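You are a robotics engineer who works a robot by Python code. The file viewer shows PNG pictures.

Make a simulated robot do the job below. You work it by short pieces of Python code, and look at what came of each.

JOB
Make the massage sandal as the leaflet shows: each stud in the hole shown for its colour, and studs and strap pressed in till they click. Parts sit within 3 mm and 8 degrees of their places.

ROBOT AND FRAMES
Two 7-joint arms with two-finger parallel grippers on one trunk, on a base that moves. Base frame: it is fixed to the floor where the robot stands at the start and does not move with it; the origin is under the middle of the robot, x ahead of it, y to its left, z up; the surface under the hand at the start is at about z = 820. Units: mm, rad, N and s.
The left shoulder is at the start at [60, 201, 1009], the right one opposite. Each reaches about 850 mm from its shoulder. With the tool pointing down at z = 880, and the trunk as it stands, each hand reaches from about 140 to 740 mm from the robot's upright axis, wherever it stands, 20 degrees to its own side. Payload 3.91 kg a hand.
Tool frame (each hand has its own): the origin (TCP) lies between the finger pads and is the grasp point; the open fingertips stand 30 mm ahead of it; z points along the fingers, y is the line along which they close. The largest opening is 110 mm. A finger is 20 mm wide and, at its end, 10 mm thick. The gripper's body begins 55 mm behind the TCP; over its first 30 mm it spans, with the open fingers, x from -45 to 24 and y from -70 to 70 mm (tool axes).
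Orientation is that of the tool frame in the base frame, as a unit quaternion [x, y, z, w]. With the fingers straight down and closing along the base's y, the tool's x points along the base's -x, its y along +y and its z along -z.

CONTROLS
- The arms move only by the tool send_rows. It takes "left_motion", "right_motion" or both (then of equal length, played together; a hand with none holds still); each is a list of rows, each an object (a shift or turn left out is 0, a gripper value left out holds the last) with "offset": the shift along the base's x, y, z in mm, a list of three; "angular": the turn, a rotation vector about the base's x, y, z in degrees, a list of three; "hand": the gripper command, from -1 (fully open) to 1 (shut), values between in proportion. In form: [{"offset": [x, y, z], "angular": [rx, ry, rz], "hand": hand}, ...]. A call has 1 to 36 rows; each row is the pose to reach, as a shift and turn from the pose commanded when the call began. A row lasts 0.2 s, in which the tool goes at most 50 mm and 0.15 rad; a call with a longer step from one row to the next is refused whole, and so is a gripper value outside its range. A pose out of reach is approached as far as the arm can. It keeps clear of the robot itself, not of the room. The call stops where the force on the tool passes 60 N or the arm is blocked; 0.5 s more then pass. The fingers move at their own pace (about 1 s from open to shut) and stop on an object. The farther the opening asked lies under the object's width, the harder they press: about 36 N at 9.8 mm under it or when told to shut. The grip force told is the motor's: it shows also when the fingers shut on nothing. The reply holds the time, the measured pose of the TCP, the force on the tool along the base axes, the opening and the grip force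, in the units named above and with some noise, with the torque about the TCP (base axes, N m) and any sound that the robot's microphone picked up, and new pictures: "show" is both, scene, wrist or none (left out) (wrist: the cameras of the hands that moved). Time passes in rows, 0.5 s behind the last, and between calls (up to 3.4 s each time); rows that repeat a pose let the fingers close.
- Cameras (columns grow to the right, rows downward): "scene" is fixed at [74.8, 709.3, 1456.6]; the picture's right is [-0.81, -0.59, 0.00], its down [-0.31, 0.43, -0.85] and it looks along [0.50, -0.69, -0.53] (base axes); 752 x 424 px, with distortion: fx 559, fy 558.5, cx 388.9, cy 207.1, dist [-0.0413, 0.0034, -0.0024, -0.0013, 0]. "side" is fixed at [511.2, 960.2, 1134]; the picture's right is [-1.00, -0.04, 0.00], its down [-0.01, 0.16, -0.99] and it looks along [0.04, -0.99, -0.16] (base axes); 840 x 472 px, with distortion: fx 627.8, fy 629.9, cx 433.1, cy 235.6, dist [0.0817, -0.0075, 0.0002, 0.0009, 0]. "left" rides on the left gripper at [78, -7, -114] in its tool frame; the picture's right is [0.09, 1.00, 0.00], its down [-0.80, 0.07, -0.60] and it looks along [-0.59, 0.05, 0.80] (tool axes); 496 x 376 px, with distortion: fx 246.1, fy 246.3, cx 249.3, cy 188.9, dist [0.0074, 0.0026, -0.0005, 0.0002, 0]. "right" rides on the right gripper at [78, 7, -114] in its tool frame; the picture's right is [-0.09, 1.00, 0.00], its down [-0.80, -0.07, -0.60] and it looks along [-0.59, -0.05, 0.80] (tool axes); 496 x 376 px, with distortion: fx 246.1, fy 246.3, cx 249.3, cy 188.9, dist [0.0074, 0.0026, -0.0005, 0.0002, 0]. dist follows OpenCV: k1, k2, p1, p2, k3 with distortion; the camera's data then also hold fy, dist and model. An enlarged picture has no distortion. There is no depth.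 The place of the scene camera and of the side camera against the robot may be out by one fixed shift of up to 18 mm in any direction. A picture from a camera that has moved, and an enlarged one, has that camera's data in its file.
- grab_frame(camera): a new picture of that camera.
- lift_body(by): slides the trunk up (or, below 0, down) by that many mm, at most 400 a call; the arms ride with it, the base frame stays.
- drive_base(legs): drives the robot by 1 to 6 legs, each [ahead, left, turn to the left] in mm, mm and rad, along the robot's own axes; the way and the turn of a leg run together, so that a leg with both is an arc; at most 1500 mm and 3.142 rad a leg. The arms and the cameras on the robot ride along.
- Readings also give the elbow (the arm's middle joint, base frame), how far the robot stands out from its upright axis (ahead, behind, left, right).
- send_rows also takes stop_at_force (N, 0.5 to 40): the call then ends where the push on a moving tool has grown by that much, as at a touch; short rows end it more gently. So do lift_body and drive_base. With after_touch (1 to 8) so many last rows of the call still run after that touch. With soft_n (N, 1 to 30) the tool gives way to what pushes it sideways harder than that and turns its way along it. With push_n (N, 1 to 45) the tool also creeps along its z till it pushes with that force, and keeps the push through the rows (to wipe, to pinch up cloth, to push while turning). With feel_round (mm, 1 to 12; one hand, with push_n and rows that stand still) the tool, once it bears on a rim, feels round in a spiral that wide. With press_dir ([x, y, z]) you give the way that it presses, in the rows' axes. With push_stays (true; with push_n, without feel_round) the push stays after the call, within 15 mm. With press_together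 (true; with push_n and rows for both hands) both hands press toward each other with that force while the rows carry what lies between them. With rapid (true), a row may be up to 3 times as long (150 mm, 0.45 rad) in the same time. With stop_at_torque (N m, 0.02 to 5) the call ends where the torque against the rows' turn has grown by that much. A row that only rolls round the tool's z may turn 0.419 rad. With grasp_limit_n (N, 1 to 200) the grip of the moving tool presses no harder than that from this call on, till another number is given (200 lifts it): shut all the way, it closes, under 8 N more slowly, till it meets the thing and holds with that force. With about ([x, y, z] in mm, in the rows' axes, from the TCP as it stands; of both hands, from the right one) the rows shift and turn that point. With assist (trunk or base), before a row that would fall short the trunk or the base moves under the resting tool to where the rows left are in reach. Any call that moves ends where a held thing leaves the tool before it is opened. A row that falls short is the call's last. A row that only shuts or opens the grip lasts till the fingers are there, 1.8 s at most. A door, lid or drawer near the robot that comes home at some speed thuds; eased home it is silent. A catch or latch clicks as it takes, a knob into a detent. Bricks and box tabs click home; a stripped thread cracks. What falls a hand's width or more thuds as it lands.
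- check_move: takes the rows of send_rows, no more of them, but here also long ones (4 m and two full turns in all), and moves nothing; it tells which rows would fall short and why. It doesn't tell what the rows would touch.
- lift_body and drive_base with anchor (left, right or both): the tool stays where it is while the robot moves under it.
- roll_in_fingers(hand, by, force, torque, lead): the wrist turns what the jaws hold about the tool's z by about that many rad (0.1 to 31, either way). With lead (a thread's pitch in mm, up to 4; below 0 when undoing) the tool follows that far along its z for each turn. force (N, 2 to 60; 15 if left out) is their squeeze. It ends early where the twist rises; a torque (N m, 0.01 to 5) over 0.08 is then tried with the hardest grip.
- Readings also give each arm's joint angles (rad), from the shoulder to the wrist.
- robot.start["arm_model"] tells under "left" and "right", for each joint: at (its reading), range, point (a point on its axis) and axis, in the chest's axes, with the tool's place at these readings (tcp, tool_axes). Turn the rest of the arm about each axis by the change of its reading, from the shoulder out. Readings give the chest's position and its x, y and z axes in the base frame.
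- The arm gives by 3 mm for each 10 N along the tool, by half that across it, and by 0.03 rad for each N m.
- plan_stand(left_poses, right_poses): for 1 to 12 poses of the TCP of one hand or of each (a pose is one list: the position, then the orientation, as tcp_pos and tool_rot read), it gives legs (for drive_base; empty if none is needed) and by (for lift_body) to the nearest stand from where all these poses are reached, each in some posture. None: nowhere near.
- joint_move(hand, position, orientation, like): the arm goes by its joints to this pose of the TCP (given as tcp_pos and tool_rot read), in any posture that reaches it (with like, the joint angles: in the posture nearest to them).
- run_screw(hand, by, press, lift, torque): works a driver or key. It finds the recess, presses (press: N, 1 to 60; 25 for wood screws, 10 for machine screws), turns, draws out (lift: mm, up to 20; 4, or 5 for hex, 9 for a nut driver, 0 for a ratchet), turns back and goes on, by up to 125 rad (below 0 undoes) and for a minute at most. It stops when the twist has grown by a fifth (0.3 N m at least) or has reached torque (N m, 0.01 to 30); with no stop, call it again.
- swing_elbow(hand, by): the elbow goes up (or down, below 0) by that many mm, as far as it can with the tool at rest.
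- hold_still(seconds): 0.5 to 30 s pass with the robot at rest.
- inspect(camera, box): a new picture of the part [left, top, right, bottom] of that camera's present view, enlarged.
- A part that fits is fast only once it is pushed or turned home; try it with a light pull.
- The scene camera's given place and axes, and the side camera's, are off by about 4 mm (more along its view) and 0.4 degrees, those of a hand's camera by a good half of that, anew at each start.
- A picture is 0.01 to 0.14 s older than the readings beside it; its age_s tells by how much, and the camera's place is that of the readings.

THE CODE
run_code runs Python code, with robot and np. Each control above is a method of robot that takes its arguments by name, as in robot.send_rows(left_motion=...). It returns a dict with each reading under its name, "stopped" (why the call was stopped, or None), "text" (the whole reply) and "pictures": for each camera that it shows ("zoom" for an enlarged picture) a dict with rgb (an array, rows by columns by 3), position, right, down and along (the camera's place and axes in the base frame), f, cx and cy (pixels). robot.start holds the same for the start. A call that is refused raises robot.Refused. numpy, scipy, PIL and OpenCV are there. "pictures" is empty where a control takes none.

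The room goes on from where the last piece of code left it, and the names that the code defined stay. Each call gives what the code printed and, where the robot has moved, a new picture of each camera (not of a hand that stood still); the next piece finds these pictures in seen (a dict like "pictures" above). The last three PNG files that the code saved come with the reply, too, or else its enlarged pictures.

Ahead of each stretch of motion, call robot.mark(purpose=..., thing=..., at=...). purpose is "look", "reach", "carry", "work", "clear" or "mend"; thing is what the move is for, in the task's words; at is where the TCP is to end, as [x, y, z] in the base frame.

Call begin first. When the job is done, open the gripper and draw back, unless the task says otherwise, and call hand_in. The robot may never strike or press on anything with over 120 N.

Request:
begin()

```text
The code runs in /workdir/runs/start0.
clock: 0.0
left_tcp_pos: [387.5, 220.5, 1088.9]
left_tool_rot: [0.0, 1.0, 0.0, -0.001]
left_force: [0.8, 0.3, -0.2]
left_torque: [-0.01, 0.02, 0.01]
left_width: 109.9
left_grip_force: 0.1
left_joint angles: [-0.202, 0.087, 0.042, 1.684, -0.346, 1.464, 0.297]
left_elbow: [88.8, 312.4, 1328.9]
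right_tcp_pos: [364.6, -93.3, 1173.2]
right_tool_rot: [0.001, 1.0, 0.0, -0.001]
right_force: [-0.3, 0.5, 0.2]
right_torque: [-0.02, 0.01, 0.0]
right_width: 110.3
right_grip_force: 0.0
right_joint angles: [-0.48, 0.206, 0.201, 1.435, -0.314, 1.724, 0.667]
right_elbow: [118.1, -286.8, 1330.8]
trunk travel left (down, up): [-453.0, 137.0]
robot x, y, heading: [1.7, -2.9, -0.003]
stands out: [434.0, 287.0, 381.0, 363.0]
chest position: [1.0, 1.2, 1009.5]
chest axes: [[1.0, 0.0, -0.0013], [0.0, 1.0, -0.0003], [0.0013, 0.0003, 1.0]]
at 0 s; pictures: scene, right, left, side
```

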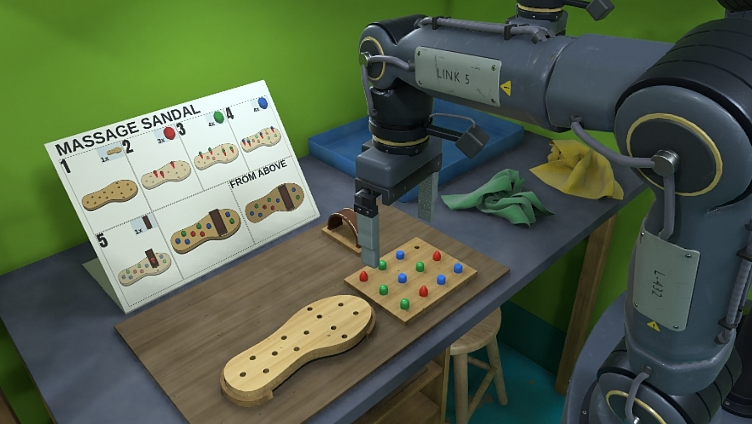

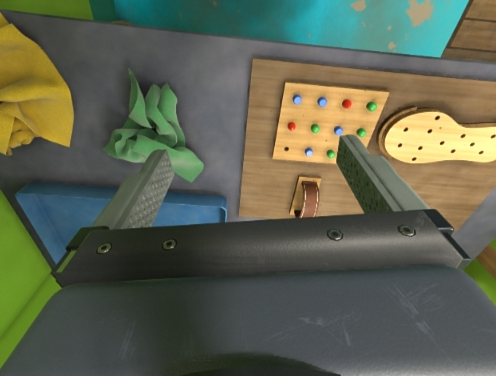

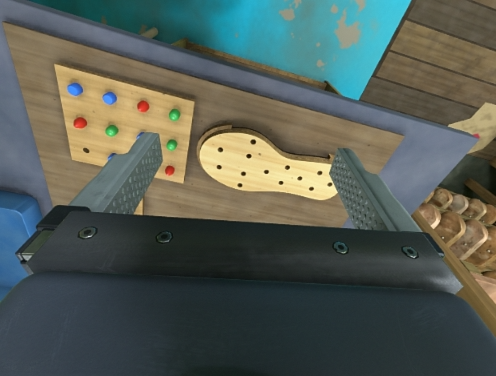

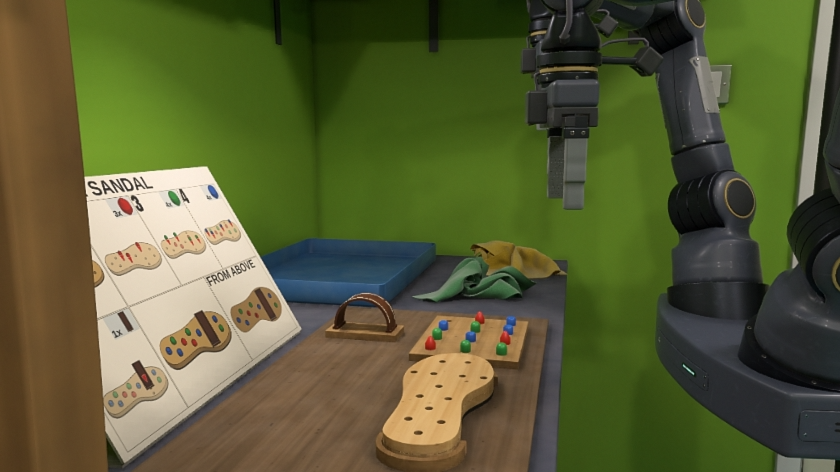

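```python
from PIL import Image
import cv2
def save(p,name):
    Image.fromarray(p['rgb'] if isinstance(p,dict) else p).save(name)
r=robot.inspect(camera='scene',box=[40,70,330,320])
z=r['pictures']['zoom'];print({k:v for k,v in z.items() if k!='rgb'},z['rgb'].shape)
print(r['text'])
save(z,'a.png')
r=robot.inspect(camera='scene',box=[220,155,320,245]);save(r['pictures']['zoom'],'b.png')
r=robot.inspect(camera='scene',box=[155,185,255,275]);save(r['pictures']['zoom'],'c.png')
print(robot.start.keys())
```

```text
{'position': array([  74.8,  709.3, 1456.6]), 'right': array([-0.811 , -0.5851,  0.    ]), 'down': array([-0.3072,  0.4259, -0.851 ]), 'along': array([ 0.4979, -0.6902, -0.5251]), 'f': 924.5, 'cx': 667.7, 'cy': 229.4, 'age_s': 0.09} (421, 752, 3)
1.65 times; it has an f, cx and cy of its own
dict_keys(['stopped', 'text', 'clock', 'left_tcp_pos', 'left_tool_rot', 'left_force', 'left_torque', 'left_width', 'left_grip_force', 'left_joint angles', 'left_elbow', 'right_tcp_pos', 'right_tool_rot', 'right_force', 'right_torque', 'right_width', 'right_grip_force', 'right_joint angles', 'right_elbow', 'trunk travel left (down, up)', 'robot x, y, heading', 'stands out', 'chest position', 'chest axes', 'pictures', 'arm_model'])
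at 0 s; pictures: a.png, b.png, c.png
```

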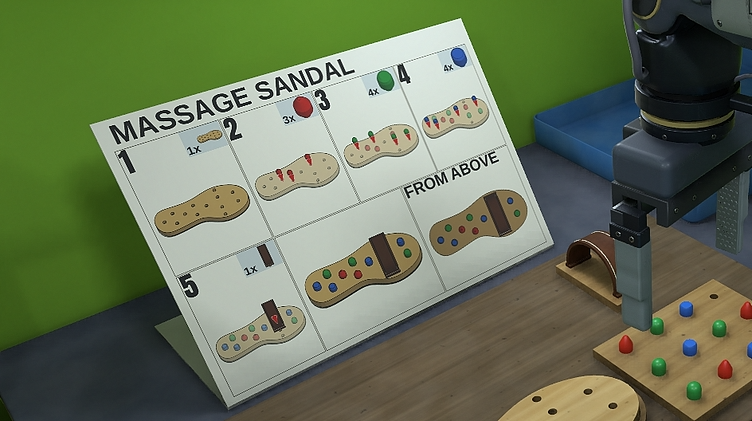

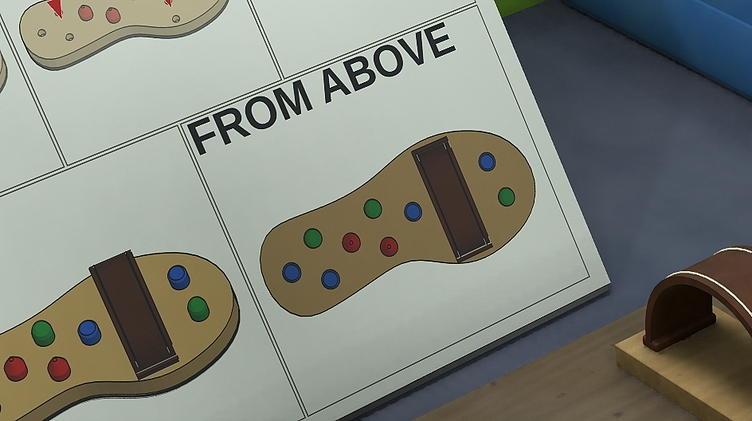

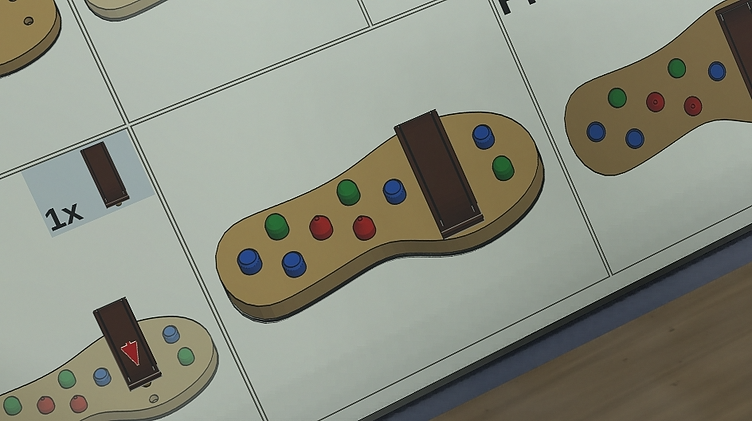

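```python
r=robot.inspect(camera='scene',box=[130,135,200,195]);save(r['pictures']['zoom'],'a.png');print(r['text']);L2=r['pictures']['zoom']
r=robot.inspect(camera='scene',box=[180,115,250,175]);save(r['pictures']['zoom'],'b.png');L3=r['pictures']['zoom']
r=robot.inspect(camera='scene',box=[225,95,295,155]);save(r['pictures']['zoom'],'c.png');L4=r['pictures']['zoom']
```

```text
6.95 times; it has an f, cx and cy of its own
at 0 s; pictures: a.png, b.png, c.png
```

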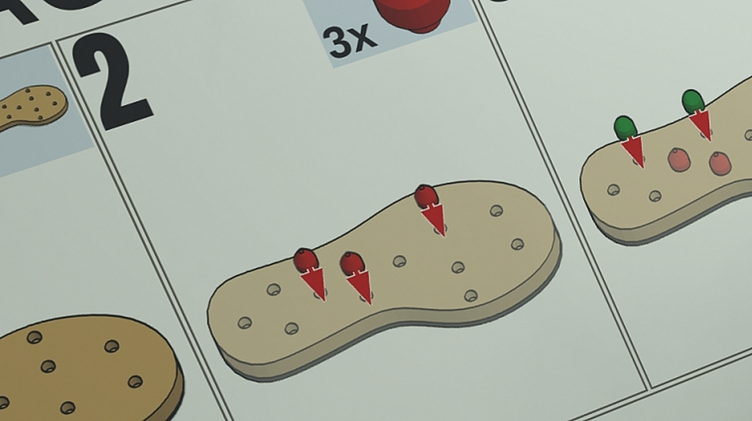

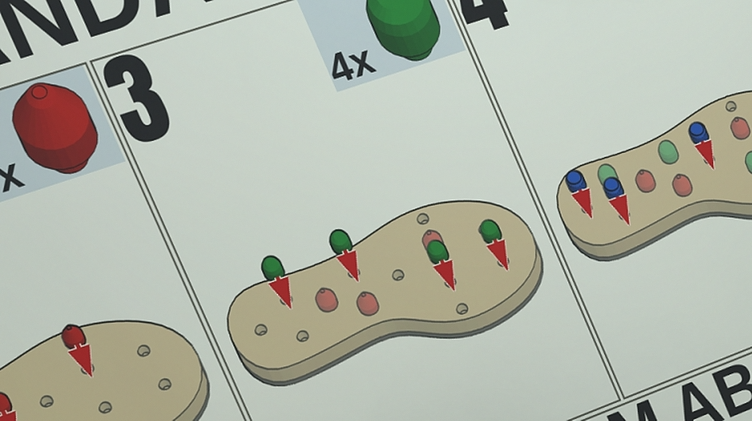

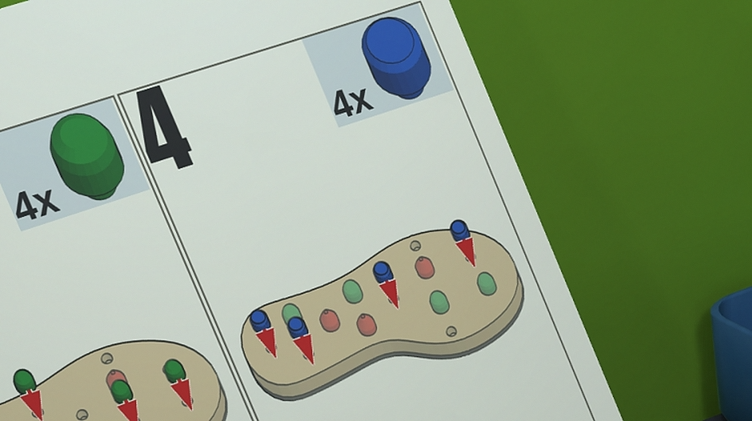

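```python
r=robot.inspect(camera='scene',box=[75,160,145,220]);save(r['pictures']['zoom'],'a.png');print(r['text']);L1=r['pictures']['zoom']
r=robot.inspect(camera='scene',box=[105,215,185,290]);save(r['pictures']['zoom'],'b.png');L5=r['pictures']['zoom']
r=robot.inspect(camera='scene',box=[210,285,390,410]);save(r['pictures']['zoom'],'c.png');S_sole=r['pictures']['zoom']
```

```text
6.93 times; it has an f, cx and cy of its own
at 0 s; pictures: a.png, b.png, c.png
```

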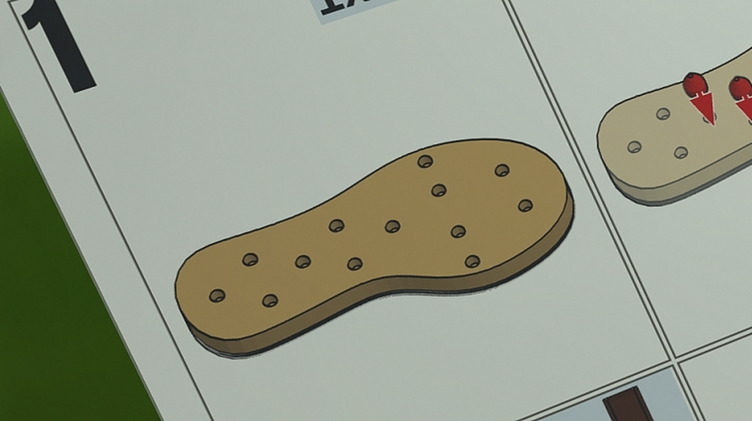

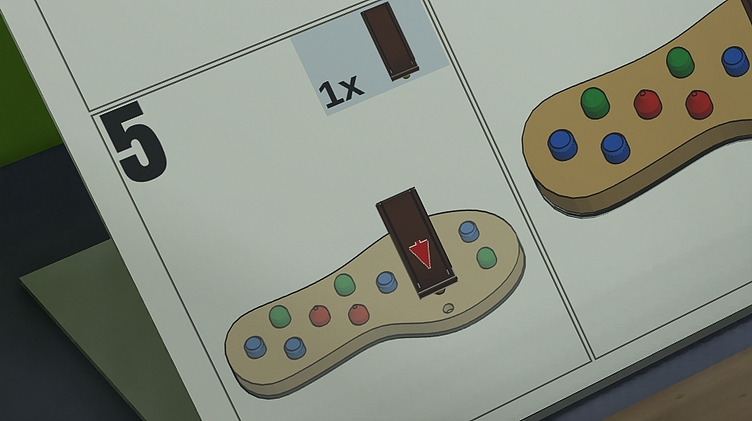

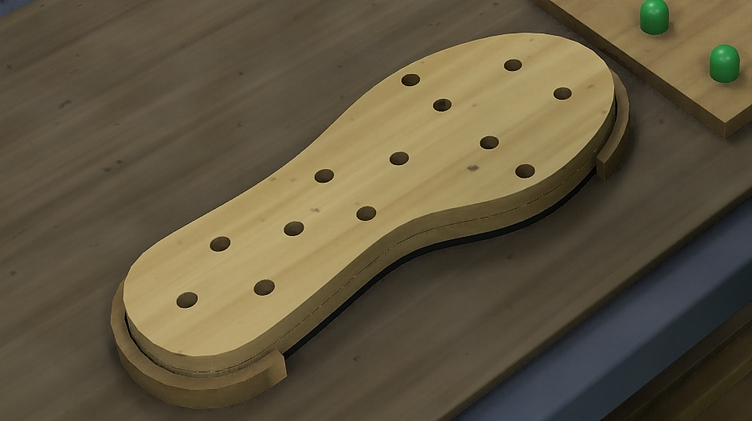

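```python
r=robot.inspect(camera='scene',box=[335,230,485,330]);save(r['pictures']['zoom'],'a.png');print(r['text']);S_tray=r['pictures']['zoom']
r=robot.inspect(camera='side',box=[400,300,540,375]);save(r['pictures']['zoom'],'b.png');D_tray=r['pictures']['zoom'];print(r['text'])
r=robot.inspect(camera='side',box=[310,280,420,350]);save(r['pictures']['zoom'],'c.png');D_strap=r['pictures']['zoom'];print(r['text'])
```

```text
4.17 times; it has an f, cx and cy of its own
6.02 times; it has an f, cx and cy of its own
6.82 times; it has an f, cx and cy of its own
at 0 s; pictures: a.png, b.png, c.png
```

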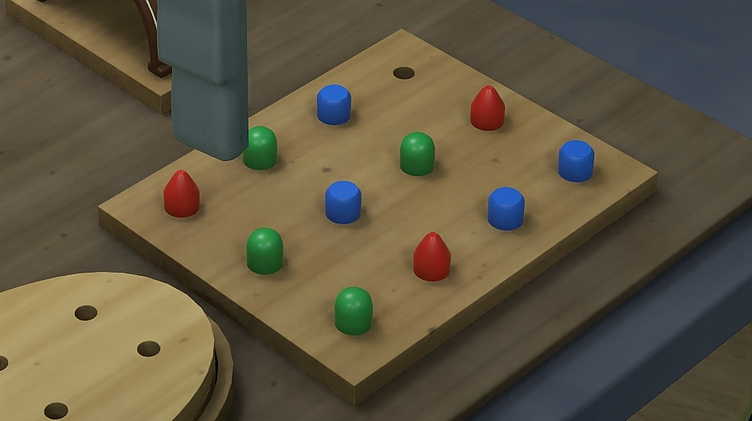

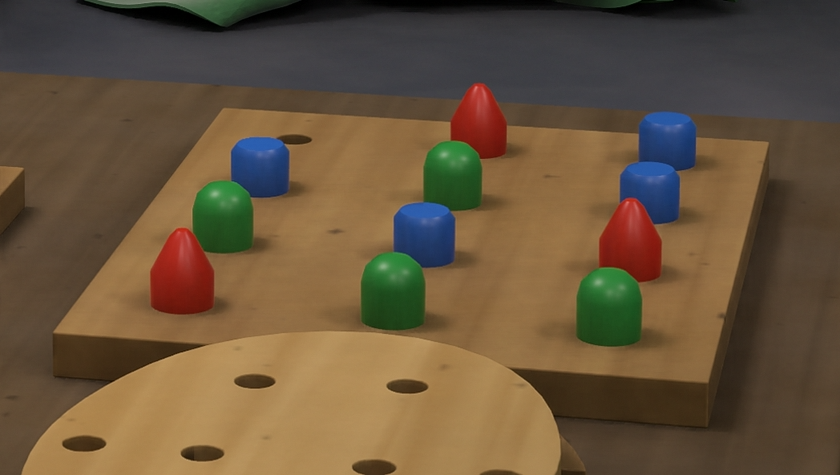

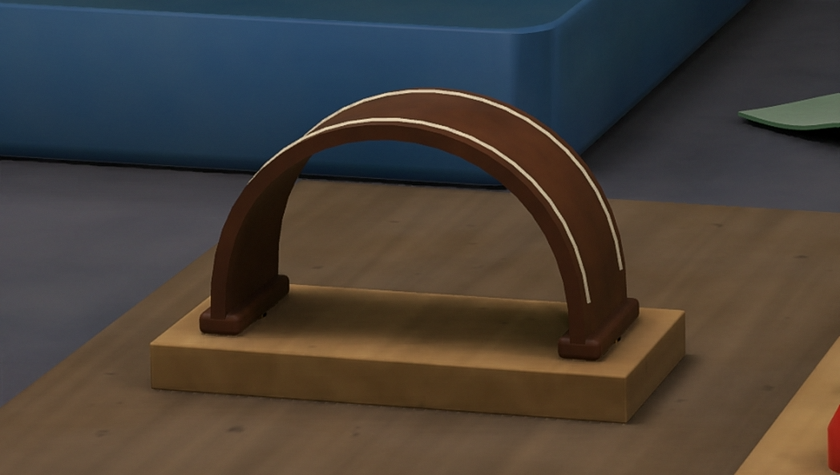

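```python
r=robot.inspect(camera='side',box=[360,345,510,470]);save(r['pictures']['zoom'],'a.png');print(r['text']);D_sole=r['pictures']['zoom']
r=robot.inspect(camera='left',box=[190,110,350,215]);save(r['pictures']['zoom'],'b.png');L_sole=r['pictures']['zoom'];print(r['text'])
r=robot.inspect(camera='left',box=[45,55,205,190]);save(r['pictures']['zoom'],'c.png');L_tray=r['pictures']['zoom'];print(r['text'])
for p in (L_sole,L_tray,robot.start['pictures']['left']): print({k:v for k,v in p.items() if k!='rgb'})
```

```text
3.88 times; it has an f, cx and cy of its own
3.10 times; it has an f, cx and cy of its own
2.79 times; it has an f, cx and cy of its own
{'position': array([ 309.2,  214.9, 1204.1]), 'right': array([-8.860e-02,  9.961e-01, -6.000e-04]), 'down': array([0.8023, 0.0717, 0.5925]), 'along': array([ 0.5902,  0.052 , -0.8056]), 'f': 763.5, 'cx': 183.9, 'cy': 269.1, 'age_s': 0.092}
{'position': array([ 309.2,  214.9, 1204.1]), 'right': array([-8.860e-02,  9.961e-01, -6.000e-04]), 'down': array([0.8023, 0.0717, 0.5925]), 'along': array([ 0.5902,  0.052 , -0.8056]), 'f': 686.1, 'cx': 592.6, 'cy': 371.7, 'age_s': 0.092}
{'position': array([ 309.2,  214.9, 1204.1]), 'right': array([-8.860e-02,  9.961e-01, -6.000e-04]), 'down': array([0.8023, 0.0717, 0.5925]), 'along': array([ 0.5902,  0.052 , -0.8056]), 'f': 246.1, 'cx': 249.3, 'cy': 188.9, 'fy': 246.3, 'dist': array([ 0.0074,  0.0026, -0.0005,  0.0002,  0.    ]), 'model': 'radial', 'age_s': 0.092}
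at 0 s; pictures: a.png, b.png, c.png
```

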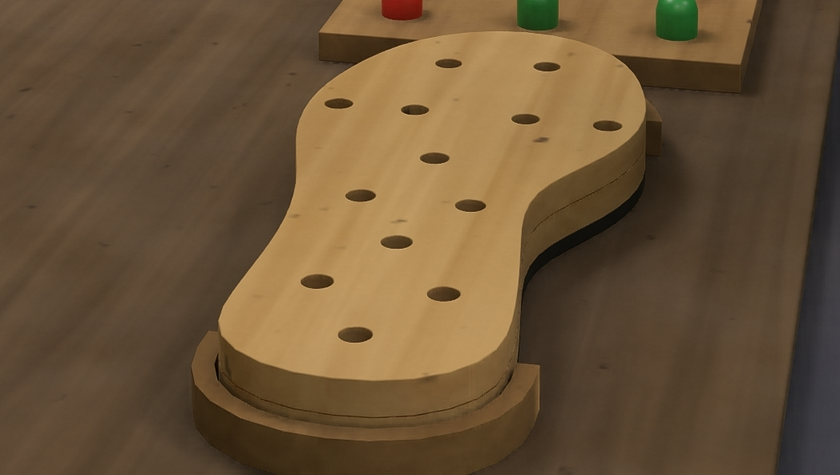

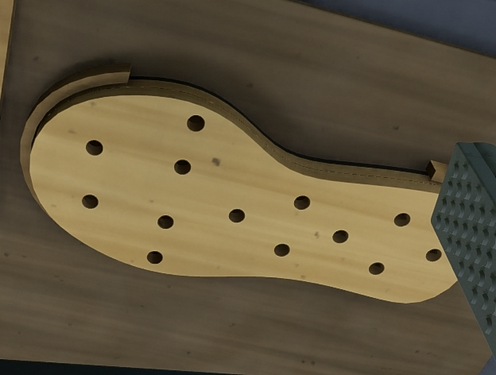

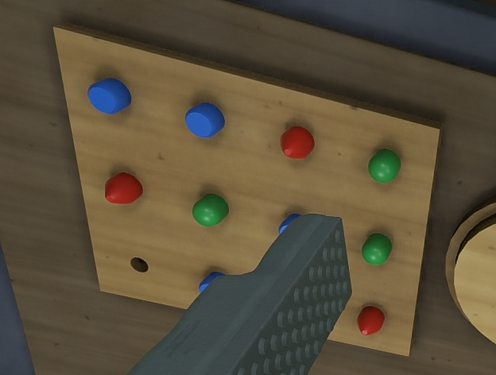

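```python
r=robot.inspect(camera='right',box=[265,75,390,170]);save(r['pictures']['zoom'],'a.png');print(r['text']);R_tray=r['pictures']['zoom']
r=robot.inspect(camera='right',box=[375,90,496,180]);save(r['pictures']['zoom'],'b.png');R_sole=r['pictures']['zoom'];print(r['text'])
r=robot.inspect(camera='right',box=[270,165,345,225]);save(r['pictures']['zoom'],'c.png');R_strap=r['pictures']['zoom'];print(r['text'])
print(robot.start['arm_model'])
```

```text
3.96 times; it has an f, cx and cy of its own
4.17 times; it has an f, cx and cy of its own
6.26 times; it has an f, cx and cy of its own
{'left': {'at': [-0.20246, 0.08779, 0.04119, 1.68372, -0.34505, 1.46433, 0.29706], 'range': [[-2.25147, 2.25147], [-1.46608, 2.05949], [-2.56563, 2.56563], [0.03491, 2.6529], [-2.86234, 2.86234], [-2.00713, 2.00713], [-3.00197, 3.00197]], 'point': [[58.9, 146.0, -150.8], [58.7, 201.1, 0.3], [67.3, 234.1, 95.9], [87.4, 310.9, 318.7], [182.3, 281.9, 308.3], [384.1, 220.2, 286.0], [384.2, 220.2, 216.0]], 'axis': [[-0.0012, 0.3427, 0.9395], [0.2014, 0.9203, -0.3354], [-0.0847, -0.3248, -0.942], [0.2415, 0.9105, -0.3356], [-0.951, 0.2909, 0.1048], [0.2926, 0.9562, 0.0008], [-0.0016, -0.0003, 1.0]], 'slides': [False, False, False, False, False, False, False], 'tcp': [384.4, 220.2, 81.0], 'tool_axes': [[-1.0, -0.0001, -0.0016], [-0.0001, 1.0, 0.0003], [0.0016, 0.0003, -1.0]]}, 'right': {'at': [-0.47944, 0.20543, 0.19984, 1.43518, -0.31433, 1.72404, 0.66602], 'range': [[-2.25147, 2.25147], [-1.46608, 2.05949], [-2.56563, 2.56563], [0.03491, 2.6529], [-2.86234, 2.86234], [-2.00713, 2.00713], [-3.00197, 3.00197]], 'point': [[58.9, -146.4, -150.9], [58.7, -201.7, 0.2], [77.0, -226.8, 96.8], [119.5, -285.3, 322.0], [197.1, -224.4, 337.4], [361.9, -94.9, 370.1], [362.0, -94.8, 300.1]], 'axis': [[0.0012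, 0.3431, -0.9393], [-0.4617, 0.8333, 0.3039], [0.1798, -0.2475, 0.9521], [-0.625, 0.7186, 0.3049], [0.777, 0.6104, 0.154], [-0.6177, 0.7864, -0.0007], [0.0015, 0.0004, -1.0]], 'slides': [False, False, False, False, False, False, False], 'tcp': [362.2, -94.8, 165.1], 'tool_axes': [[-1.0, 0.0001, -0.0015], [0.0001, 1.0, 0.0003], [0.0015, 0.0004, -1.0]]}}
at 0 s; pictures: a.png, b.png, c.png
```

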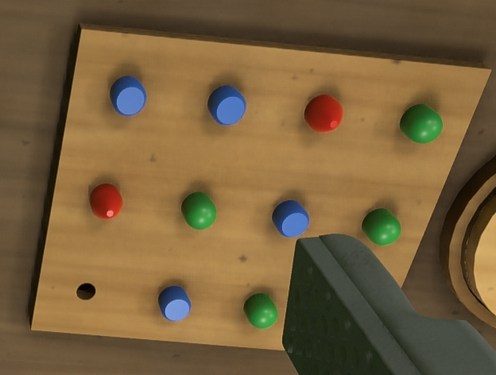

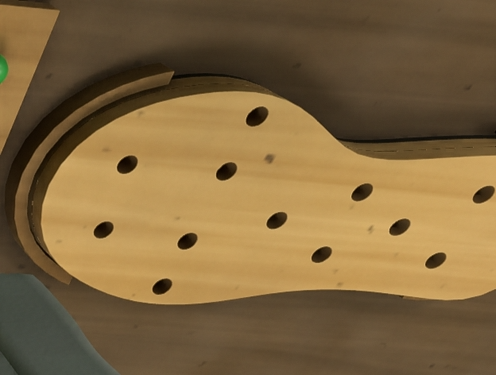

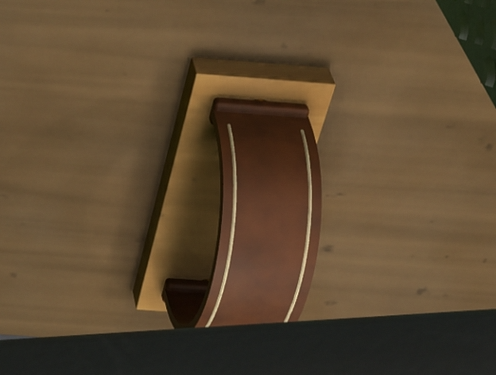

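```python
from scipy.spatial.transform import Rotation as Rot
from scipy.optimize import least_squares
from scipy import ndimage as ndi
np.set_printoptions(precision=2,suppress=True,linewidth=160)
def camR(p):
    M=np.array([p['right'],p['down'],p['along']],float)
    U,_,Vt=np.linalg.svd(M);return U@Vt
def proj(p,X,d=None):
    R=camR(p);c=np.array(p['position'],float)
    if d is not None:
        c=c+d[:3];R=R@Rot.from_rotvec(d[3:6]).as_matrix().T
    Y=(np.atleast_2d(X)-c)@R.T
    x=Y[:,0]/Y[:,2];y=Y[:,1]/Y[:,2]
    if 'dist' in p and p['dist'] is not None:
        k1,k2,p1,p2,k3=p['dist'];r2=x*x+y*y;s=1+k1*r2+k2*r2*r2+k3*r2**3
        x,y=x*s+2*p1*x*y+p2*(r2+2*x*x),y*s+p1*(r2+2*y*y)+2*p2*x*y
    return np.stack([p['f']*x+p['cx'],p.get('fy',p['f'])*y+p['cy']],1)
def ray(p,uv,d=None):
    R=camR(p);c=np.array(p['position'],float)
    if d is not None:
        c=c+d[:3];R=R@Rot.from_rotvec(d[3:6]).as_matrix().T
    K=np.array([[p['f'],0,p['cx']],[0,p.get('fy',p['f']),p['cy']],[0,0,1]])
    n=cv2.undistortPoints(np.array(uv,float).reshape(-1,1,2),K,np.array(p['dist'],float) if 'dist' in p else None).reshape(-1,2)
    v=np.c_[n,np.ones(len(n))]@R
    return c,v/np.linalg.norm(v,axis=1,keepdims=True)
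def onz(p,uv,z,d=None):
    c,v=ray(p,uv,d);t=(z-c[2])/v[:,2];return c+v*t[:,None]
def tri(obs):
    A=np.zeros((3,3));b=np.zeros(3)
    for o in obs:
        c,v=ray(*o);v=v[0];M=np.eye(3)-np.outer(v,v);A+=M;b+=M@c
    return np.linalg.solve(A,b)
def fit_hole(p,uv,rad=26,frac=0.72):
    g=p['rgb'].astype(float)[...,:2].mean(2)
    u,v=int(round(uv[0])),int(round(uv[1]))
    u0,v0=max(u-rad,0),max(v-rad,0)
    sub=g[v0:v+rad+1,u0:u+rad+1]
    k=4
    big=cv2.resize(sub,None,fx=k,fy=k,interpolation=cv2.INTER_CUBIC)
    bg=np.percentile(big,65)
    m=(big<bg*frac)
    lab,n=ndi.label(m)
    l=lab[(v-v0)*k+k//2,(u-u0)*k+k//2]
    if l==0: return None
    mm=ndi.binary_fill_holes(lab==l).astype(np.uint8)
    cs,_=cv2.findContours(mm,cv2.RETR_EXTERNAL,cv2.CHAIN_APPROX_NONE)
    c=max(cs,key=len)
    (x,y),(a,b),ang=cv2.fitEllipse(c)
    return np.array([(x+.5)/k-.5+u0,(y+.5)/k-.5+v0]),(a/k,b/k,ang),mm.sum()/(np.pi*a*b/4)
names=['H1','H2','H3','H4','H5','H6','H7','H8','H9','H10','H11','S1','S2']
g_S=[(187,300),(264,287),(220,244),(294,229),(366,213),(324,176),(399,158),(442,105),(489,142),(513,65),(562,93),(411,80),(525,171)]
g_D=[(355,334),(443,294),(317,281),(396,242),(470,205),(360,195),(434,158),(414,109),(525,119),(448,63),(546,66),(338,103),(607,125)]
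g_L=[None,(402,219),(376,268),(340,236),(302,202),(282,250),(237,215),(165,222),(182,167),(90,201),(94,147),(154,257),(195,123)]
g_R=[None,(483,194),(435,260),(399,227),(361,192),(321,254),(276,220),(187,241),(226,171),(103,230),(127,164),(162,286),(257,116)]
OBS=[]
for cam,p,gs in (('scene',S_sole,g_S),('side',D_sole,g_D),('left',L_sole,g_L),('right',R_sole,g_R)):
    for n,g in zip(names,gs):
        if g is None: continue
        f=fit_hole(p,g,rad=24 if cam=='side' else 16)
        print(cam,n,f[0],np.array(f[1]),round(f[2],3))
        OBS.append((cam,p,n,f[0]))
for cam,p,g in (('scene',S_tray,(404,73)),('left',L_tray,(139,265)),('right',R_tray,(86,291))):
    f=fit_hole(p,g,rad=18);print(cam,f);OBS.append((cam,p,'T0',f[0]))
for n in names+['T0']:
    print(n,tri([(p,uv) for c,p,m,uv in OBS if m==n and c in('left','right','scene','side')]), tri([(p,uv) for c,p,m,uv in OBS if m==n and c in('left','right')]) if n!='H1' else '', tri([(p,uv) for c,p,m,uv in OBS if m==n and c in('scene','side')]) if n!='T0' else '')
```

```text
scene H1 [186.58 299.68] [15.22 21.91 70.89] 1.025
scene H2 [263.8  287.12] [15.29 21.44 72.09] 1.025
scene H3 [219.69 243.61] [14.31 21.1  72.74] 1.026
scene H4 [293.43 228.25] [14.15 20.56 76.18] 1.027
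scene H5 [365.81 213.1 ] [14.33 20.02 78.24] 1.026
scene H6 [323.72 175.56] [13.41 19.78 76.69] 1.028
scene H7 [398.76 158.09] [13.23 19.51 80.6 ] 1.028
scene H8 [441.84 104.7 ] [12.56 18.67 82.12] 1.03
scene H9 [488.86 142.18] [13.13 19.17 83.79] 1.029
scene H10 [512.52  64.76] [11.87 18.18 84.61] 1.032
scene H11 [562.14  93.19] [12.44 18.34 86.89] 1.03
scene S1 [410.15  79.53] [12.2  18.86 81.94] 1.03
scene S2 [524.63 170.68] [14.07 19.78 84.8 ] 1.027
side H1 [355.09 334.35] [15.55 34.61 88.42] 1.022
side H2 [443.33 293.62] [14.54 33.05 90.09] 1.024
side H3 [316.9  281.09] [14.24 32.86 88.25] 1.024
side H4 [396.32 241.77] [13.05 31.78 89.34] 1.026
side H5 [470.14 205.27] [12.03 30.68 91.  ] 1.028
side H6 [360.35 195.18] [11.99 30.11 88.88] 1.028
side H7 [434.3  157.82] [11.04 29.19 90.21] 1.031
side H8 [414.4  109.49] [ 9.99 27.83 90.36] 1.033
side H9 [525.18 118.68] [10.15 28.14 90.99] 1.032
side H10 [448.23  63.1 ] [ 9.08 26.43 90.43] 1.037
side H11 [546.58  66.36] [ 9.06 26.63 91.35] 1.036
side S1 [338.34 103.18] [10.08 28.07 89.36] 1.033
side S2 [606.87 125.44] [10.43 29.06 92.52] 1.031
left H2 [401.77 219.33] [12.89 16.68 70.26] 1.03
left H3 [376.12 268.12] [11.92 15.71 75.12] 1.033
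left H4 [340.01 236.16] [12.78 15.92 74.33] 1.031
left H5 [301.6  202.17] [13.8  16.38 73.24] 1.029
left H6 [281.47 249.64] [12.54 15.75 81.68] 1.032
left H7 [236.4  215.31] [13.56 16.08 84.47] 1.029
left H8 [165.18 221.6 ] [13.55 16.01 90.43] 1.029
left H9 [182.05 166.64] [15.   16.84 92.48] 1.027
left H10 [ 89.68 201.14] [ 13.86  16.61 104.19] 1.029
left H11 [ 94.01 147.24] [ 15.25  17.28 108.31] 1.027
left S1 [154.37 257.04] [12.85 15.81 94.44] 1.03
left S2 [195.42 122.93] [16.46 17.86 86.41] 1.025
right H2 [483.29 194.16] [13.4  24.65 57.24] 1.026
right H3 [435.32 260.14] [12.63 23.06 59.17] 1.027
right H4 [399.33 226.73] [13.23 23.34 56.95] 1.026
right H5 [361.75 191.83] [13.95 23.86 55.91] 1.025
right H6 [321.18 254.24] [13.12 22.38 58.62] 1.027
right H7 [276.45 220.04] [13.9  22.78 57.18] 1.026
right H8 [187.06 240.73] [14.   21.76 57.17] 1.026
right H9 [226.09 171.  ] [14.82 23.35 54.61] 1.023
right H10 [103.15 229.45] [14.57 21.62 57.68] 1.025
right H11 [126.92 164.15] [15.55 22.82 54.31] 1.024
right S1 [161.73 286.15] [13.64 21.36 59.86] 1.026
right S2 [256.65 116.16] [16.02 25.22 52.9 ] 1.022
scene (array([403.51,  72.66]), (12.347272872924805, 21.84430694580078, 91.98334503173828), np.float64(1.028509250785824))
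left (array([138.95, 264.39]), (12.542829513549805, 19.42664909362793, 122.8114013671875), np.float64(1.0284173192819421))
right (array([ 85.66, 290.95]), (16.82537078857422, 19.362092971801758, 71.71514892578125), np.float64(1.0247198668854305))
H1 [550.15 396.03 854.62]  [550.15 396.03 854.62]
H2 [531.65 361.09 845.02] [527.09 354.88 849.19] [529.04 372.45 854.57]
H3 [565.74 354.89 844.95] [560.96 348.73 849.12] [562.09 366.76 854.71]
H4 [545.76 329.42 844.92] [540.47 323.   850.  ] [542.71 341.92 854.69]
H5 [525.76 303.93 844.93] [520.06 297.37 850.9 ] [523.35 317.04 854.66]
H6 [557.81 298.12 844.89] [551.88 291.72 850.71] [554.43 311.67 854.79]
H7 [537.27 269.61 844.94] [530.92 263.22 851.66] [534.56 283.87 854.78]
H8 [544.87 230.79 844.98] [537.85 224.74 852.47] [542.04 246.28 854.86]
H9 [509.76 237.14 845.09] [503.2  230.94 852.75] [507.95 252.18 854.77]
H10 [535.26 188.9  845.19] [527.84 183.37 853.43] [532.85 205.56 854.95]
H11 [502.44 190.67 845.31] [495.46 185.07 853.76] [500.98 207.05 854.88]
S1 [569.44 226.38 844.94] [562.12 220.41 852.32] [565.85 242.25 854.98]
S2 [484.24 241.72 845.16] [477.98 235.42 852.95] [483.19 256.4  854.66]
T0 [532.45 -33.44 830.02] [521.15 -33.51 843.73]
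at 0 s; pictures: none, as the robot has not moved
```

```python
def crop(p,uv,h=20,k=8,marks=()):
    im=p['rgb'] if isinstance(p,dict) else p
    M=np.array([[k,0,-(uv[0]-h)*k],[0,k,-(uv[1]-h)*k]],float)
    o=cv2.warpAffine(im,M,(2*h*k,2*h*k),flags=cv2.INTER_CUBIC)
    for m in marks:
        q=((np.array(m)-np.array(uv)+h)*k).round().astype(int)
        cv2.drawMarker(o,tuple(int(a) for a in q),(255,0,255),cv2.MARKER_CROSS,10,1)
    return o
def grid(ims,n):
    while len(ims)%n: ims=ims+[np.zeros_like(ims[0])]
    return np.vstack([np.hstack(ims[i:i+n]) for i in range(0,len(ims),n)])
# tray top corners: A far-right(+x,-y), B near-right(-x,-y), C near-left(-x,+y), D far-left(+x,+y)
CO=[('scene',S_tray,'TA',(402,28.5)),('scene',S_tray,'TB',(657.5,172.5)),('scene',S_tray,'TC',(355,386)),('scene',S_tray,'TD',(98,208)),
('side',D_tray,'TA',(224,108)),('side',D_tray,'TB',(769,141.5)),('side',D_tray,'TC',(708,382.5)),('side',D_tray,'TD',(53,333)),
('left',L_tray,'TA',(100,290.5)),('left',L_tray,'TB',(53,27)),('left',L_tray,'TC',(439.5,128.5)),('left',L_tray,'TD',(408.5,355.5)),
('right',R_tray,'TA',(31,330)),('right',R_tray,'TB',(81.5,29)),('right',R_tray,'TC',(490.5,69))]
save(grid([crop(p,uv,12,8,[uv]) for c,p,n,uv in CO],4),'a.png')
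```

```text
at 0 s; pictures: a.png
```

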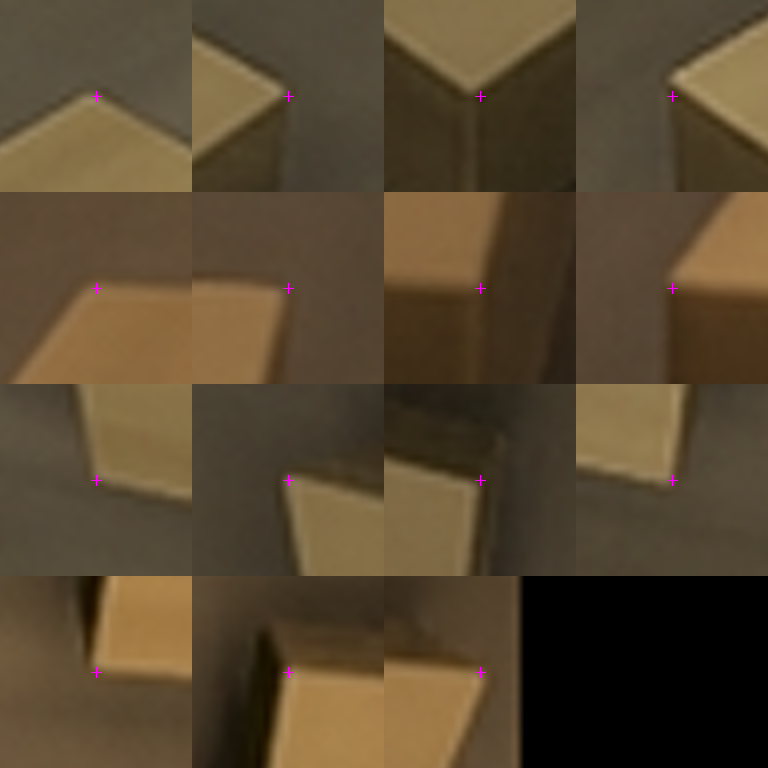

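```python
adj=[(-.4,-.75),(0,-.4),(-1.25,-.4),(-.4,-2.25),(-1.1,-.5),(-.4,0),(0,0),(-.9,-.4),(0,0),(-.4,-.9),(0,.25),(.1,.75),(-.5,-.25),(0,-.5),(.9,-.4)]
OBS2=[(c,p,n,uv,0.15) for c,p,n,uv in OBS]+[(c,p,n,np.array(uv)+a,0.4) for (c,p,n,uv),a in zip(CO,adj)]
tn=['T0','TA','TB','TC','TD']
alln=names+tn
cams=['scene','side','left','right']
X0={n:tri([(p,uv) for c,p,m,uv,s in OBS2 if m==n]) for n in alln}
def unpack(x):
    D={c:x[6*i:6*i+6].copy() for i,c in enumerate(cams)}
    sh=x[24:27]
    D['scene'][:3]+=sh;D['side'][:3]+=sh
    zs,zt=x[27:29]
    P={n:np.r_[x[29+2*i:31+2*i],zs if n in names else zt] for i,n in enumerate(alln)}
    return D,P
def res(x):
    D,P=unpack(x);r=[]
    for c,p,n,uv,s in OBS2: r+=list((proj(p,P[n],D[c])[0]-uv)/s)
    for i,c in enumerate(cams):
        sp,sa=(2.5,0.004) if i<2 else (1.5,0.003)
        r+=list(x[6*i:6*i+3]/sp)+list(x[6*i+3:6*i+6]/sa)
    r+=list(x[24:27]/10)
    return np.array(r)
x0=np.r_[np.zeros(27),848,832,np.concatenate([X0[n][:2] for n in alln])]
s=least_squares(res,x0,x_scale='jac',loss='soft_l1',f_scale=2)
D,P=unpack(s.x)
for c in cams: print(c,D[c][:3],np.degrees(D[c][3:]))
print('shift',s.x[24:27])
for n in alln: print(n,P[n])
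rr=res(s.x);print(np.sqrt(np.mean(rr[:2*len(OBS2)]**2)),rr[2*len(OBS2):])
cov=np.linalg.inv(s.jac.T@s.jac);print(np.sqrt(np.diag(cov))[24:35])
for (c,p,n,uv,sg),e in zip(OBS2,rr[:2*len(OBS2)].reshape(-1,2)):
    if abs(e).max()>2: print(c,n,e*sg)
print('strap span',np.linalg.norm(P['S1']-P['S2']),'tray',[np.linalg.norm(P[a]-P[b]) for a,b in (('TA','TB'),('TB','TC'),('TC','TD'),('TD','TA'),('TA','TC'),('TB','TD'))])
```

```text
scene [ -5.76 -21.17   2.79] [ 0.18 -0.03 -0.24]
side [ -6.49 -18.31   5.46] [ 0.12 -0.08 -0.  ]
left [ 2.17  0.65 -1.65] [-0.04 -0.17 -0.04]
right [-1.94 -0.33  1.53] [ 0.02 -0.02  0.23]
shift [ -5.95 -19.25   3.99]
H1 [544.   374.53 856.71]
H2 [522.72 351.11 856.71]
H3 [555.96 345.14 856.71]
H4 [536.42 320.39 856.71]
H5 [516.89 295.64 856.71]
H6 [548.14 290.01 856.71]
H7 [528.11 262.34 856.71]
H8 [535.54 224.66 856.71]
H9 [501.31 230.82 856.71]
H10 [526.24 183.93 856.71]
H11 [494.24 185.65 856.71]
S1 [559.5  220.37 856.71]
S2 [476.44 235.28 856.71]
T0 [521.94 -32.33 843.6 ]
TA [541.87 -61.03 843.6 ]
TB [395.48 -34.73 843.6 ]
TC [427.69 146.02 843.6 ]
TD [574.08 119.85 843.6 ]
0.3168479642730499 [ 0.08 -0.77 -0.48  0.8  -0.15 -1.03 -0.22  0.38  0.59  0.52 -0.34 -0.    1.45  0.43 -1.1  -0.25 -1.01 -0.22 -1.29 -0.22  1.02  0.11 -0.12  1.34 -0.59 -1.93
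  0.4 ]
[2.62 4.06 2.33 2.23 2.29 1.92 1.85 1.86 1.76 1.94 1.75]
strap span 84.38665859322143 tray [np.float64(148.7343641731759), np.float64(183.59657880746065), np.float64(148.71554137702464), np.float64(183.72557869887873), np.float64(236.45059682273876), np.float64(236.20354278285933)]
at 0 s; pictures: none, as the robot has not moved
```

```python
r=robot.inspect(camera='side',box=[520,110,620,220]);D_fing=r['pictures']['zoom'];save(D_fing,'a.png');print(r['text'])
r=robot.inspect(camera='scene',box=[340,165,450,275]);S_fing=r['pictures']['zoom'];save(S_fing,'b.png');print(r['text'])
r=robot.inspect(camera='scene',box=[310,200,390,260]);S_strap=r['pictures']['zoom'];save(S_strap,'c.png');print(r['text'])
for i in range(3):
    r=robot.grab_frame(camera='left');p=r['pictures']['left'];print(r['text'],p['position'],p['along']*1000,r.keys())
# hole diameters
for c,p,n,uv in OBS:
    if c=='side':
        f=fit_hole(p,uv,24);dep=(P[n]-p['position']-D[c][:3])@camR(p)[2];print(n,f[1][1]*dep/p['f'],end='; ')
```

```text
4.35 times; it has an f, cx and cy of its own
3.81 times; it has an f, cx and cy of its own
6.99 times; it has an f, cx and cy of its own
taken [ 309.2  214.9 1204.1] [ 590.2   52.  -805.6] dict_keys(['stopped', 'text', 'taken', 'pictures'])
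taken [ 309.2  214.9 1204.1] [ 590.2   52.  -805.6] dict_keys(['stopped', 'text', 'taken', 'pictures'])
taken [ 309.2  214.9 1204.1] [ 590.2   52.  -805.6] dict_keys(['stopped', 'text', 'taken', 'pictures'])
H1 8.619649066913404; H2 8.533665103388257; H3 8.58213473831613; H4 8.60869526068376; H5 8.609674624386416; H6 8.534327549871792; H7 8.589128310902437; H8 8.617736881686726; H9 8.626290096906656; H10 8.616052152793577; H11 8.647286395085583; S1 8.752953237555637; S2 8.843762678386204;
at 0 s; pictures: a.png, b.png, c.png
```

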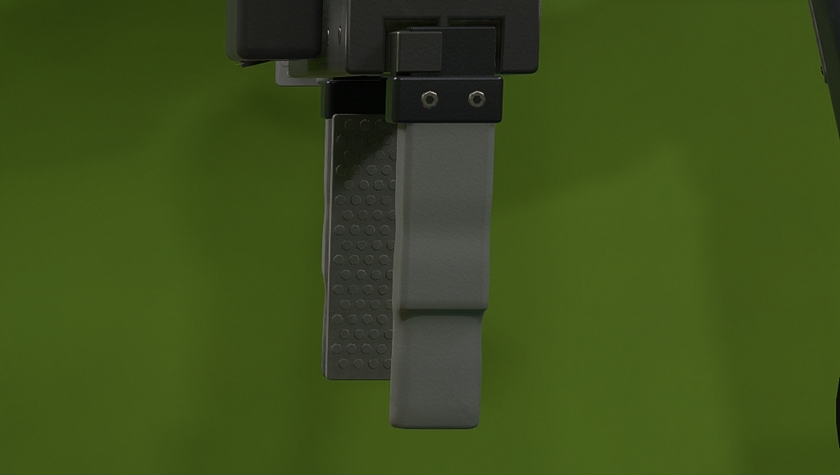

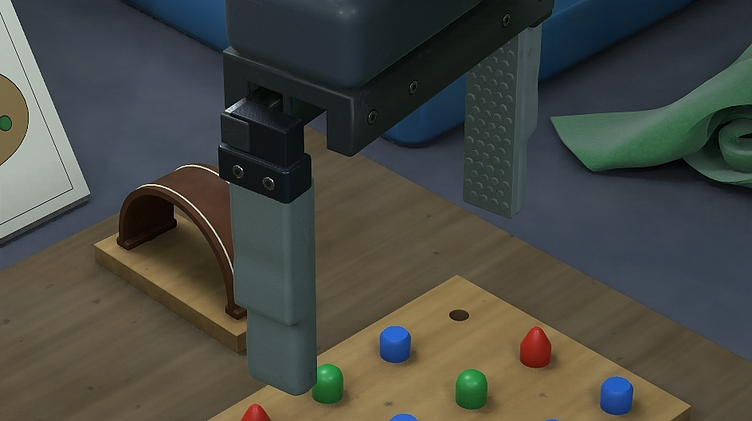

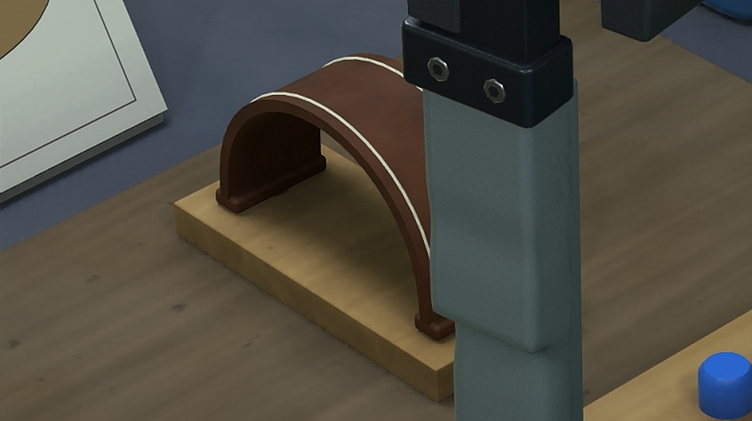

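```python
def box_edges(lo,hi):
    c=np.array([[x,y,z] for x in (lo[0],hi[0]) for y in (lo[1],hi[1]) for z in (lo[2],hi[2])],float)
    return [(c[i],c[j]) for i in range(8) for j in range(i+1,8) if bin(i^j).count('1')==1]
def draw(p,segs,d=None,col=(255,0,255),im=None):
    im=p['rgb'].copy() if im is None else im
    for a,b in segs:
        q=(proj(p,np.array([a,b]),d)*16).round().astype(int)
        cv2.line(im,tuple(map(int,q[0])),tuple(map(int,q[1])),col,1,cv2.LINE_AA,4)
    return im
def finger_segs(tcp,rot,w):
    R=Rot.from_quat(rot).as_matrix()
    s=box_edges((-10,w/2,4),(10,w/2+10,30))+box_edges((-10,-w/2-10,4),(10,-w/2,30))
    return [(tcp+R@a,tcp+R@b) for a,b in s]
st=robot.start
fs=finger_segs(np.array(st['left_tcp_pos']),st['left_tool_rot'],110)
save(draw(D_fing,fs,D['side']),'a.png');save(draw(S_fing,fs,D['scene']),'b.png')
L_f1=robot.inspect(camera='left',box=[100,115,190,205])['pictures']['zoom']
L_f2=robot.inspect(camera='left',box=[305,130,395,220])['pictures']['zoom']
save(np.hstack([draw(L_f1,fs,D['left']),draw(L_f2,fs,D['left'])]),'c.png')
```

```text
at 0 s; pictures: a.png, b.png, c.png
```

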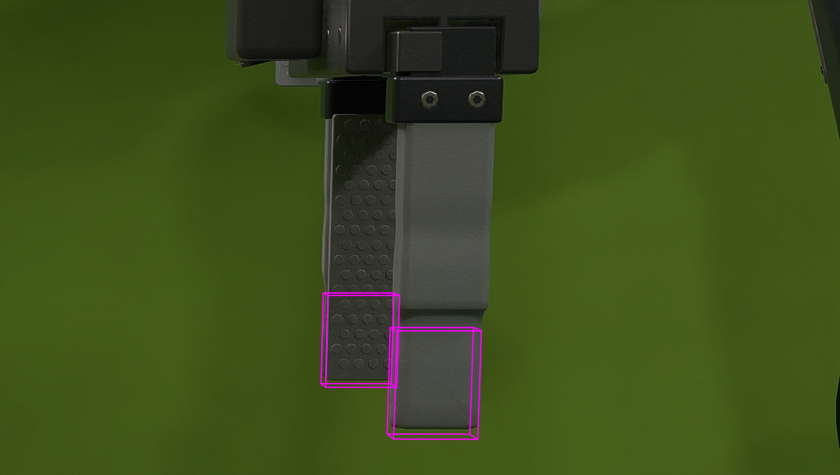

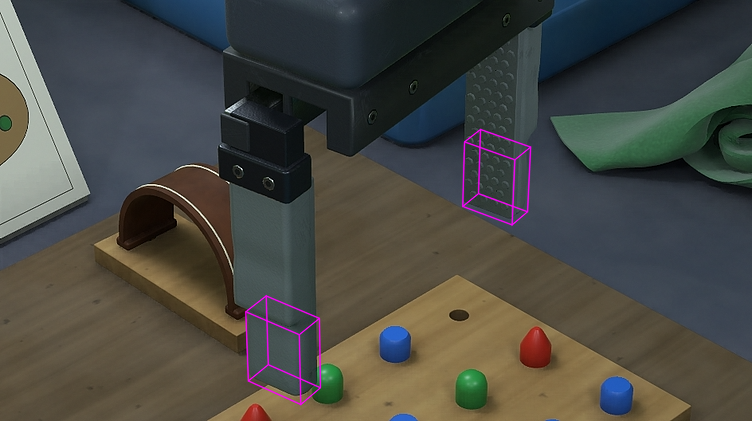

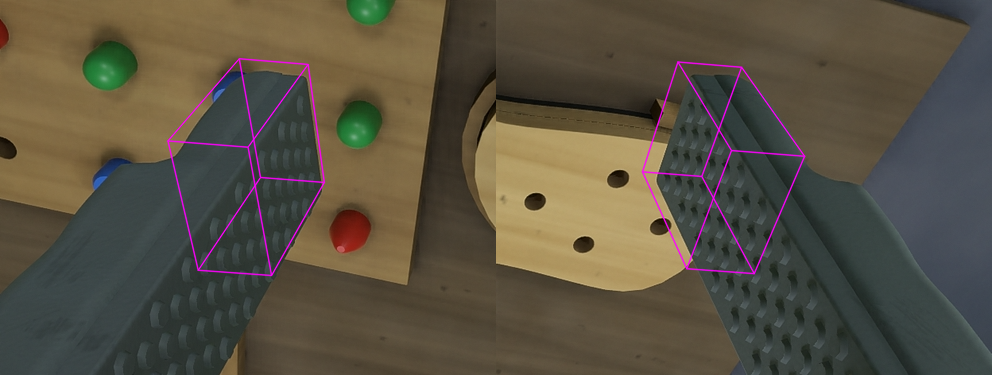

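```python
def colscore(rgb,col):
    f=rgb.astype(float)+3;r,g,b=f[...,0],f[...,1],f[...,2];s=r+g+b
    if col=='r': return (r-g)/s-0.36
    if col=='g': return (g-r)/s-0.12
    if col=='b': return (b-r)/s-0.08
def blob(p,uv,col,k=3,thr=0):
    sc=cv2.GaussianBlur(colscore(p['rgb'],col),(0,0),0.6)
    big=cv2.resize(sc,None,fx=k,fy=k,interpolation=cv2.INTER_CUBIC)>thr
    big=ndi.binary_fill_holes(big)
    lab,n=ndi.label(big);l=lab[int(uv[1]*k+1),int(uv[0]*k+1)]
    if l==0: return None
    cs,_=cv2.findContours((lab==l).astype(np.uint8),cv2.RETR_EXTERNAL,cv2.CHAIN_APPROX_NONE)
    c=max(cs,key=len)[:,0,:].astype(float)
    return (c+.5)/k-.5
ANG=np.linspace(0,2*np.pi,32,endpoint=False);DIRS=np.c_[np.cos(ANG),np.sin(ANG)]
def supp(c): return (c@DIRS.T).max(0)
TH=np.linspace(0,2*np.pi,72,endpoint=False);CIRC=np.c_[np.cos(TH),np.sin(TH),0*TH]
def rev(prof): return np.concatenate([CIRC*r+[0,0,z] for r,z in prof])
ex=(P['TA']-P['TB']);ex/=np.linalg.norm(ex);ey=(P['TD']-P['TA']);ey/=np.linalg.norm(ey)
print('tray yaw',np.degrees(np.arctan2(ex[1],ex[0])),'T0 in tray',(P['T0']-P['TA'])@ex,(P['T0']-P['TA'])@ey)
px=(148.7-2*24.7)/2;py=(183.6-2*24.7)/3
cols={(0,1):'b',(0,2):'g',(0,3):'r',(1,0):'r',(1,1):'g',(1,2):'b',(1,3):'g',(2,0):'b',(2,1):'b',(2,2):'r',(2,3):'g'}
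G={k:P['T0']-ex*px*k[0]+ey*py*k[1] for k in cols}
SIL=[]
for cam,p in (('scene',S_tray),('side',D_tray),('left',L_tray),('right',R_tray)):
    for k,c in cols.items():
        if cam=='left' and k in((0,1),(0,2),(1,2)): continue
        if cam=='right' and k in((0,3),(1,2)): continue
        if cam=='scene' and k in((0,2),): continue
        if cam=='side' and k in((2,0),(2,1),(1,0),(2,2),(1,2)): continue
        uv=proj(p,G[k]+[0,0,6],D[cam])[0]
        b=blob(p,uv,c)
        if b is None: print('none',cam,k);continue
        SIL.append((cam,p,k,supp(b)))
def profile(c,q):
    R=q[0]
    if c=='r': return [(R,0),(R,q[1]),(q[2],q[3]),(q[4],q[5])]
    if c=='g': return [(R,0),(R,q[6]),(q[7],q[8]),(q[9],q[10]),(0.1,q[11])]
    if c=='b': return [(R,0),(R,q[12]),(q[13],q[14])]
q0=np.array([7,8,5,13,1.3,19, 10,6,13,3.5,15.5,16.5, 11,5.5,13.])
keys=list(cols)
def res2(x):
    q=x[:15];r=[]
    for cam,p,k,sp in SIL:
        i=keys.index(k);X=np.r_[x[15+2*i:17+2*i],P['T0'][2]]
        r+=list(supp(proj(p,rev(profile(cols[k],q))+X,D[cam]))-sp)
    return np.r_[r,(q-q0)*0.05]
s2=least_squares(res2,np.r_[q0,np.concatenate([G[k][:2] for k in keys])],loss='soft_l1',f_scale=0.5)
Q=s2.x[:15];print(Q,np.sqrt(np.mean(s2.fun**2)))
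ST={k:np.r_[s2.x[15+2*i:17+2*i],P['T0'][2]] for i,k in enumerate(keys)}
for k in keys: print(k,cols[k],ST[k],ST[k]-G[k])
print(px,py)
# tray thickness, board
print(tri([(S_tray,(355,405),D['scene']),(D_tray,(707,427),D['side'])]))
```

```text
tray yaw -10.186512381331996 T0 in tray -24.69638391225514 24.76662125927658
[ 6.91  7.41  3.63 15.05  1.35 18.08 10.76  6.31 12.69  4.22 14.79 16.16 11.14  6.32 12.09] 3.796380462785651
(0, 1) b [529.63  11.78 843.6 ] [-0.15  0.06  0.  ]
(0, 2) g [537.4   55.48 843.6 ] [-0.22 -0.27  0.  ]
(0, 3) r [545.43  99.81 843.6 ] [-0.03  0.02  0.  ]
(1, 0) r [473.   -23.54 843.6 ] [-0.07  0.    0.  ]
(1, 1) g [480.93  20.55 843.6 ] [0.01 0.05 0.  ]
(1, 2) b [488.58  64.69 843.6 ] [-0.17  0.16  0.  ]
(1, 3) g [496.51 108.51 843.6 ] [-0.08 -0.07  0.  ]
(2, 0) b [424.07 -14.73 843.6 ] [-0.13  0.04  0.  ]
(2, 1) b [431.9   29.32 843.6 ] [-0.15  0.05  0.  ]
(2, 2) r [439.81  73.3  843.6 ] [-0.07 -0.01  0.  ]
(2, 3) g [447.67 117.35 843.6 ] [-0.06 -0.01  0.  ]
49.64999999999999 44.73333333333333
[427.65 145.09 832.99]
at 0 s; pictures: none, as the robot has not moved
```

```python
def enh(im,g=1.8):
    return np.clip(im.astype(float)*g,0,255).astype(np.uint8)
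FC=[('left',L_f1,(10,-55,30),(306,76)),('left',L_f1,(-10,-55,30),(322,183)),('left',L_f2,(10,55,30),(196,75)),('left',L_f2,(-10,55,30),(161,180)),
('side',D_fing,(-10,-55,30),(327,380)),('side',D_fing,(10,65,30),(479,429)),('scene',S_fing,(10,-55,30),(511,219)),('scene',S_fing,(-10,-55,30),(463,202))]
save(grid([crop(enh(p['rgb']),uv,20,6,[uv]) for c,p,n,uv in FC],4),'a.png')
save(cv2.resize(enh(L_f1['rgb']),None,fx=2,fy=2,interpolation=cv2.INTER_CUBIC),'b.png')
save(cv2.resize(enh(L_f2['rgb']),None,fx=2,fy=2,interpolation=cv2.INTER_CUBIC),'c.png')
```

```text
at 0 s; pictures: a.png, b.png, c.png
```

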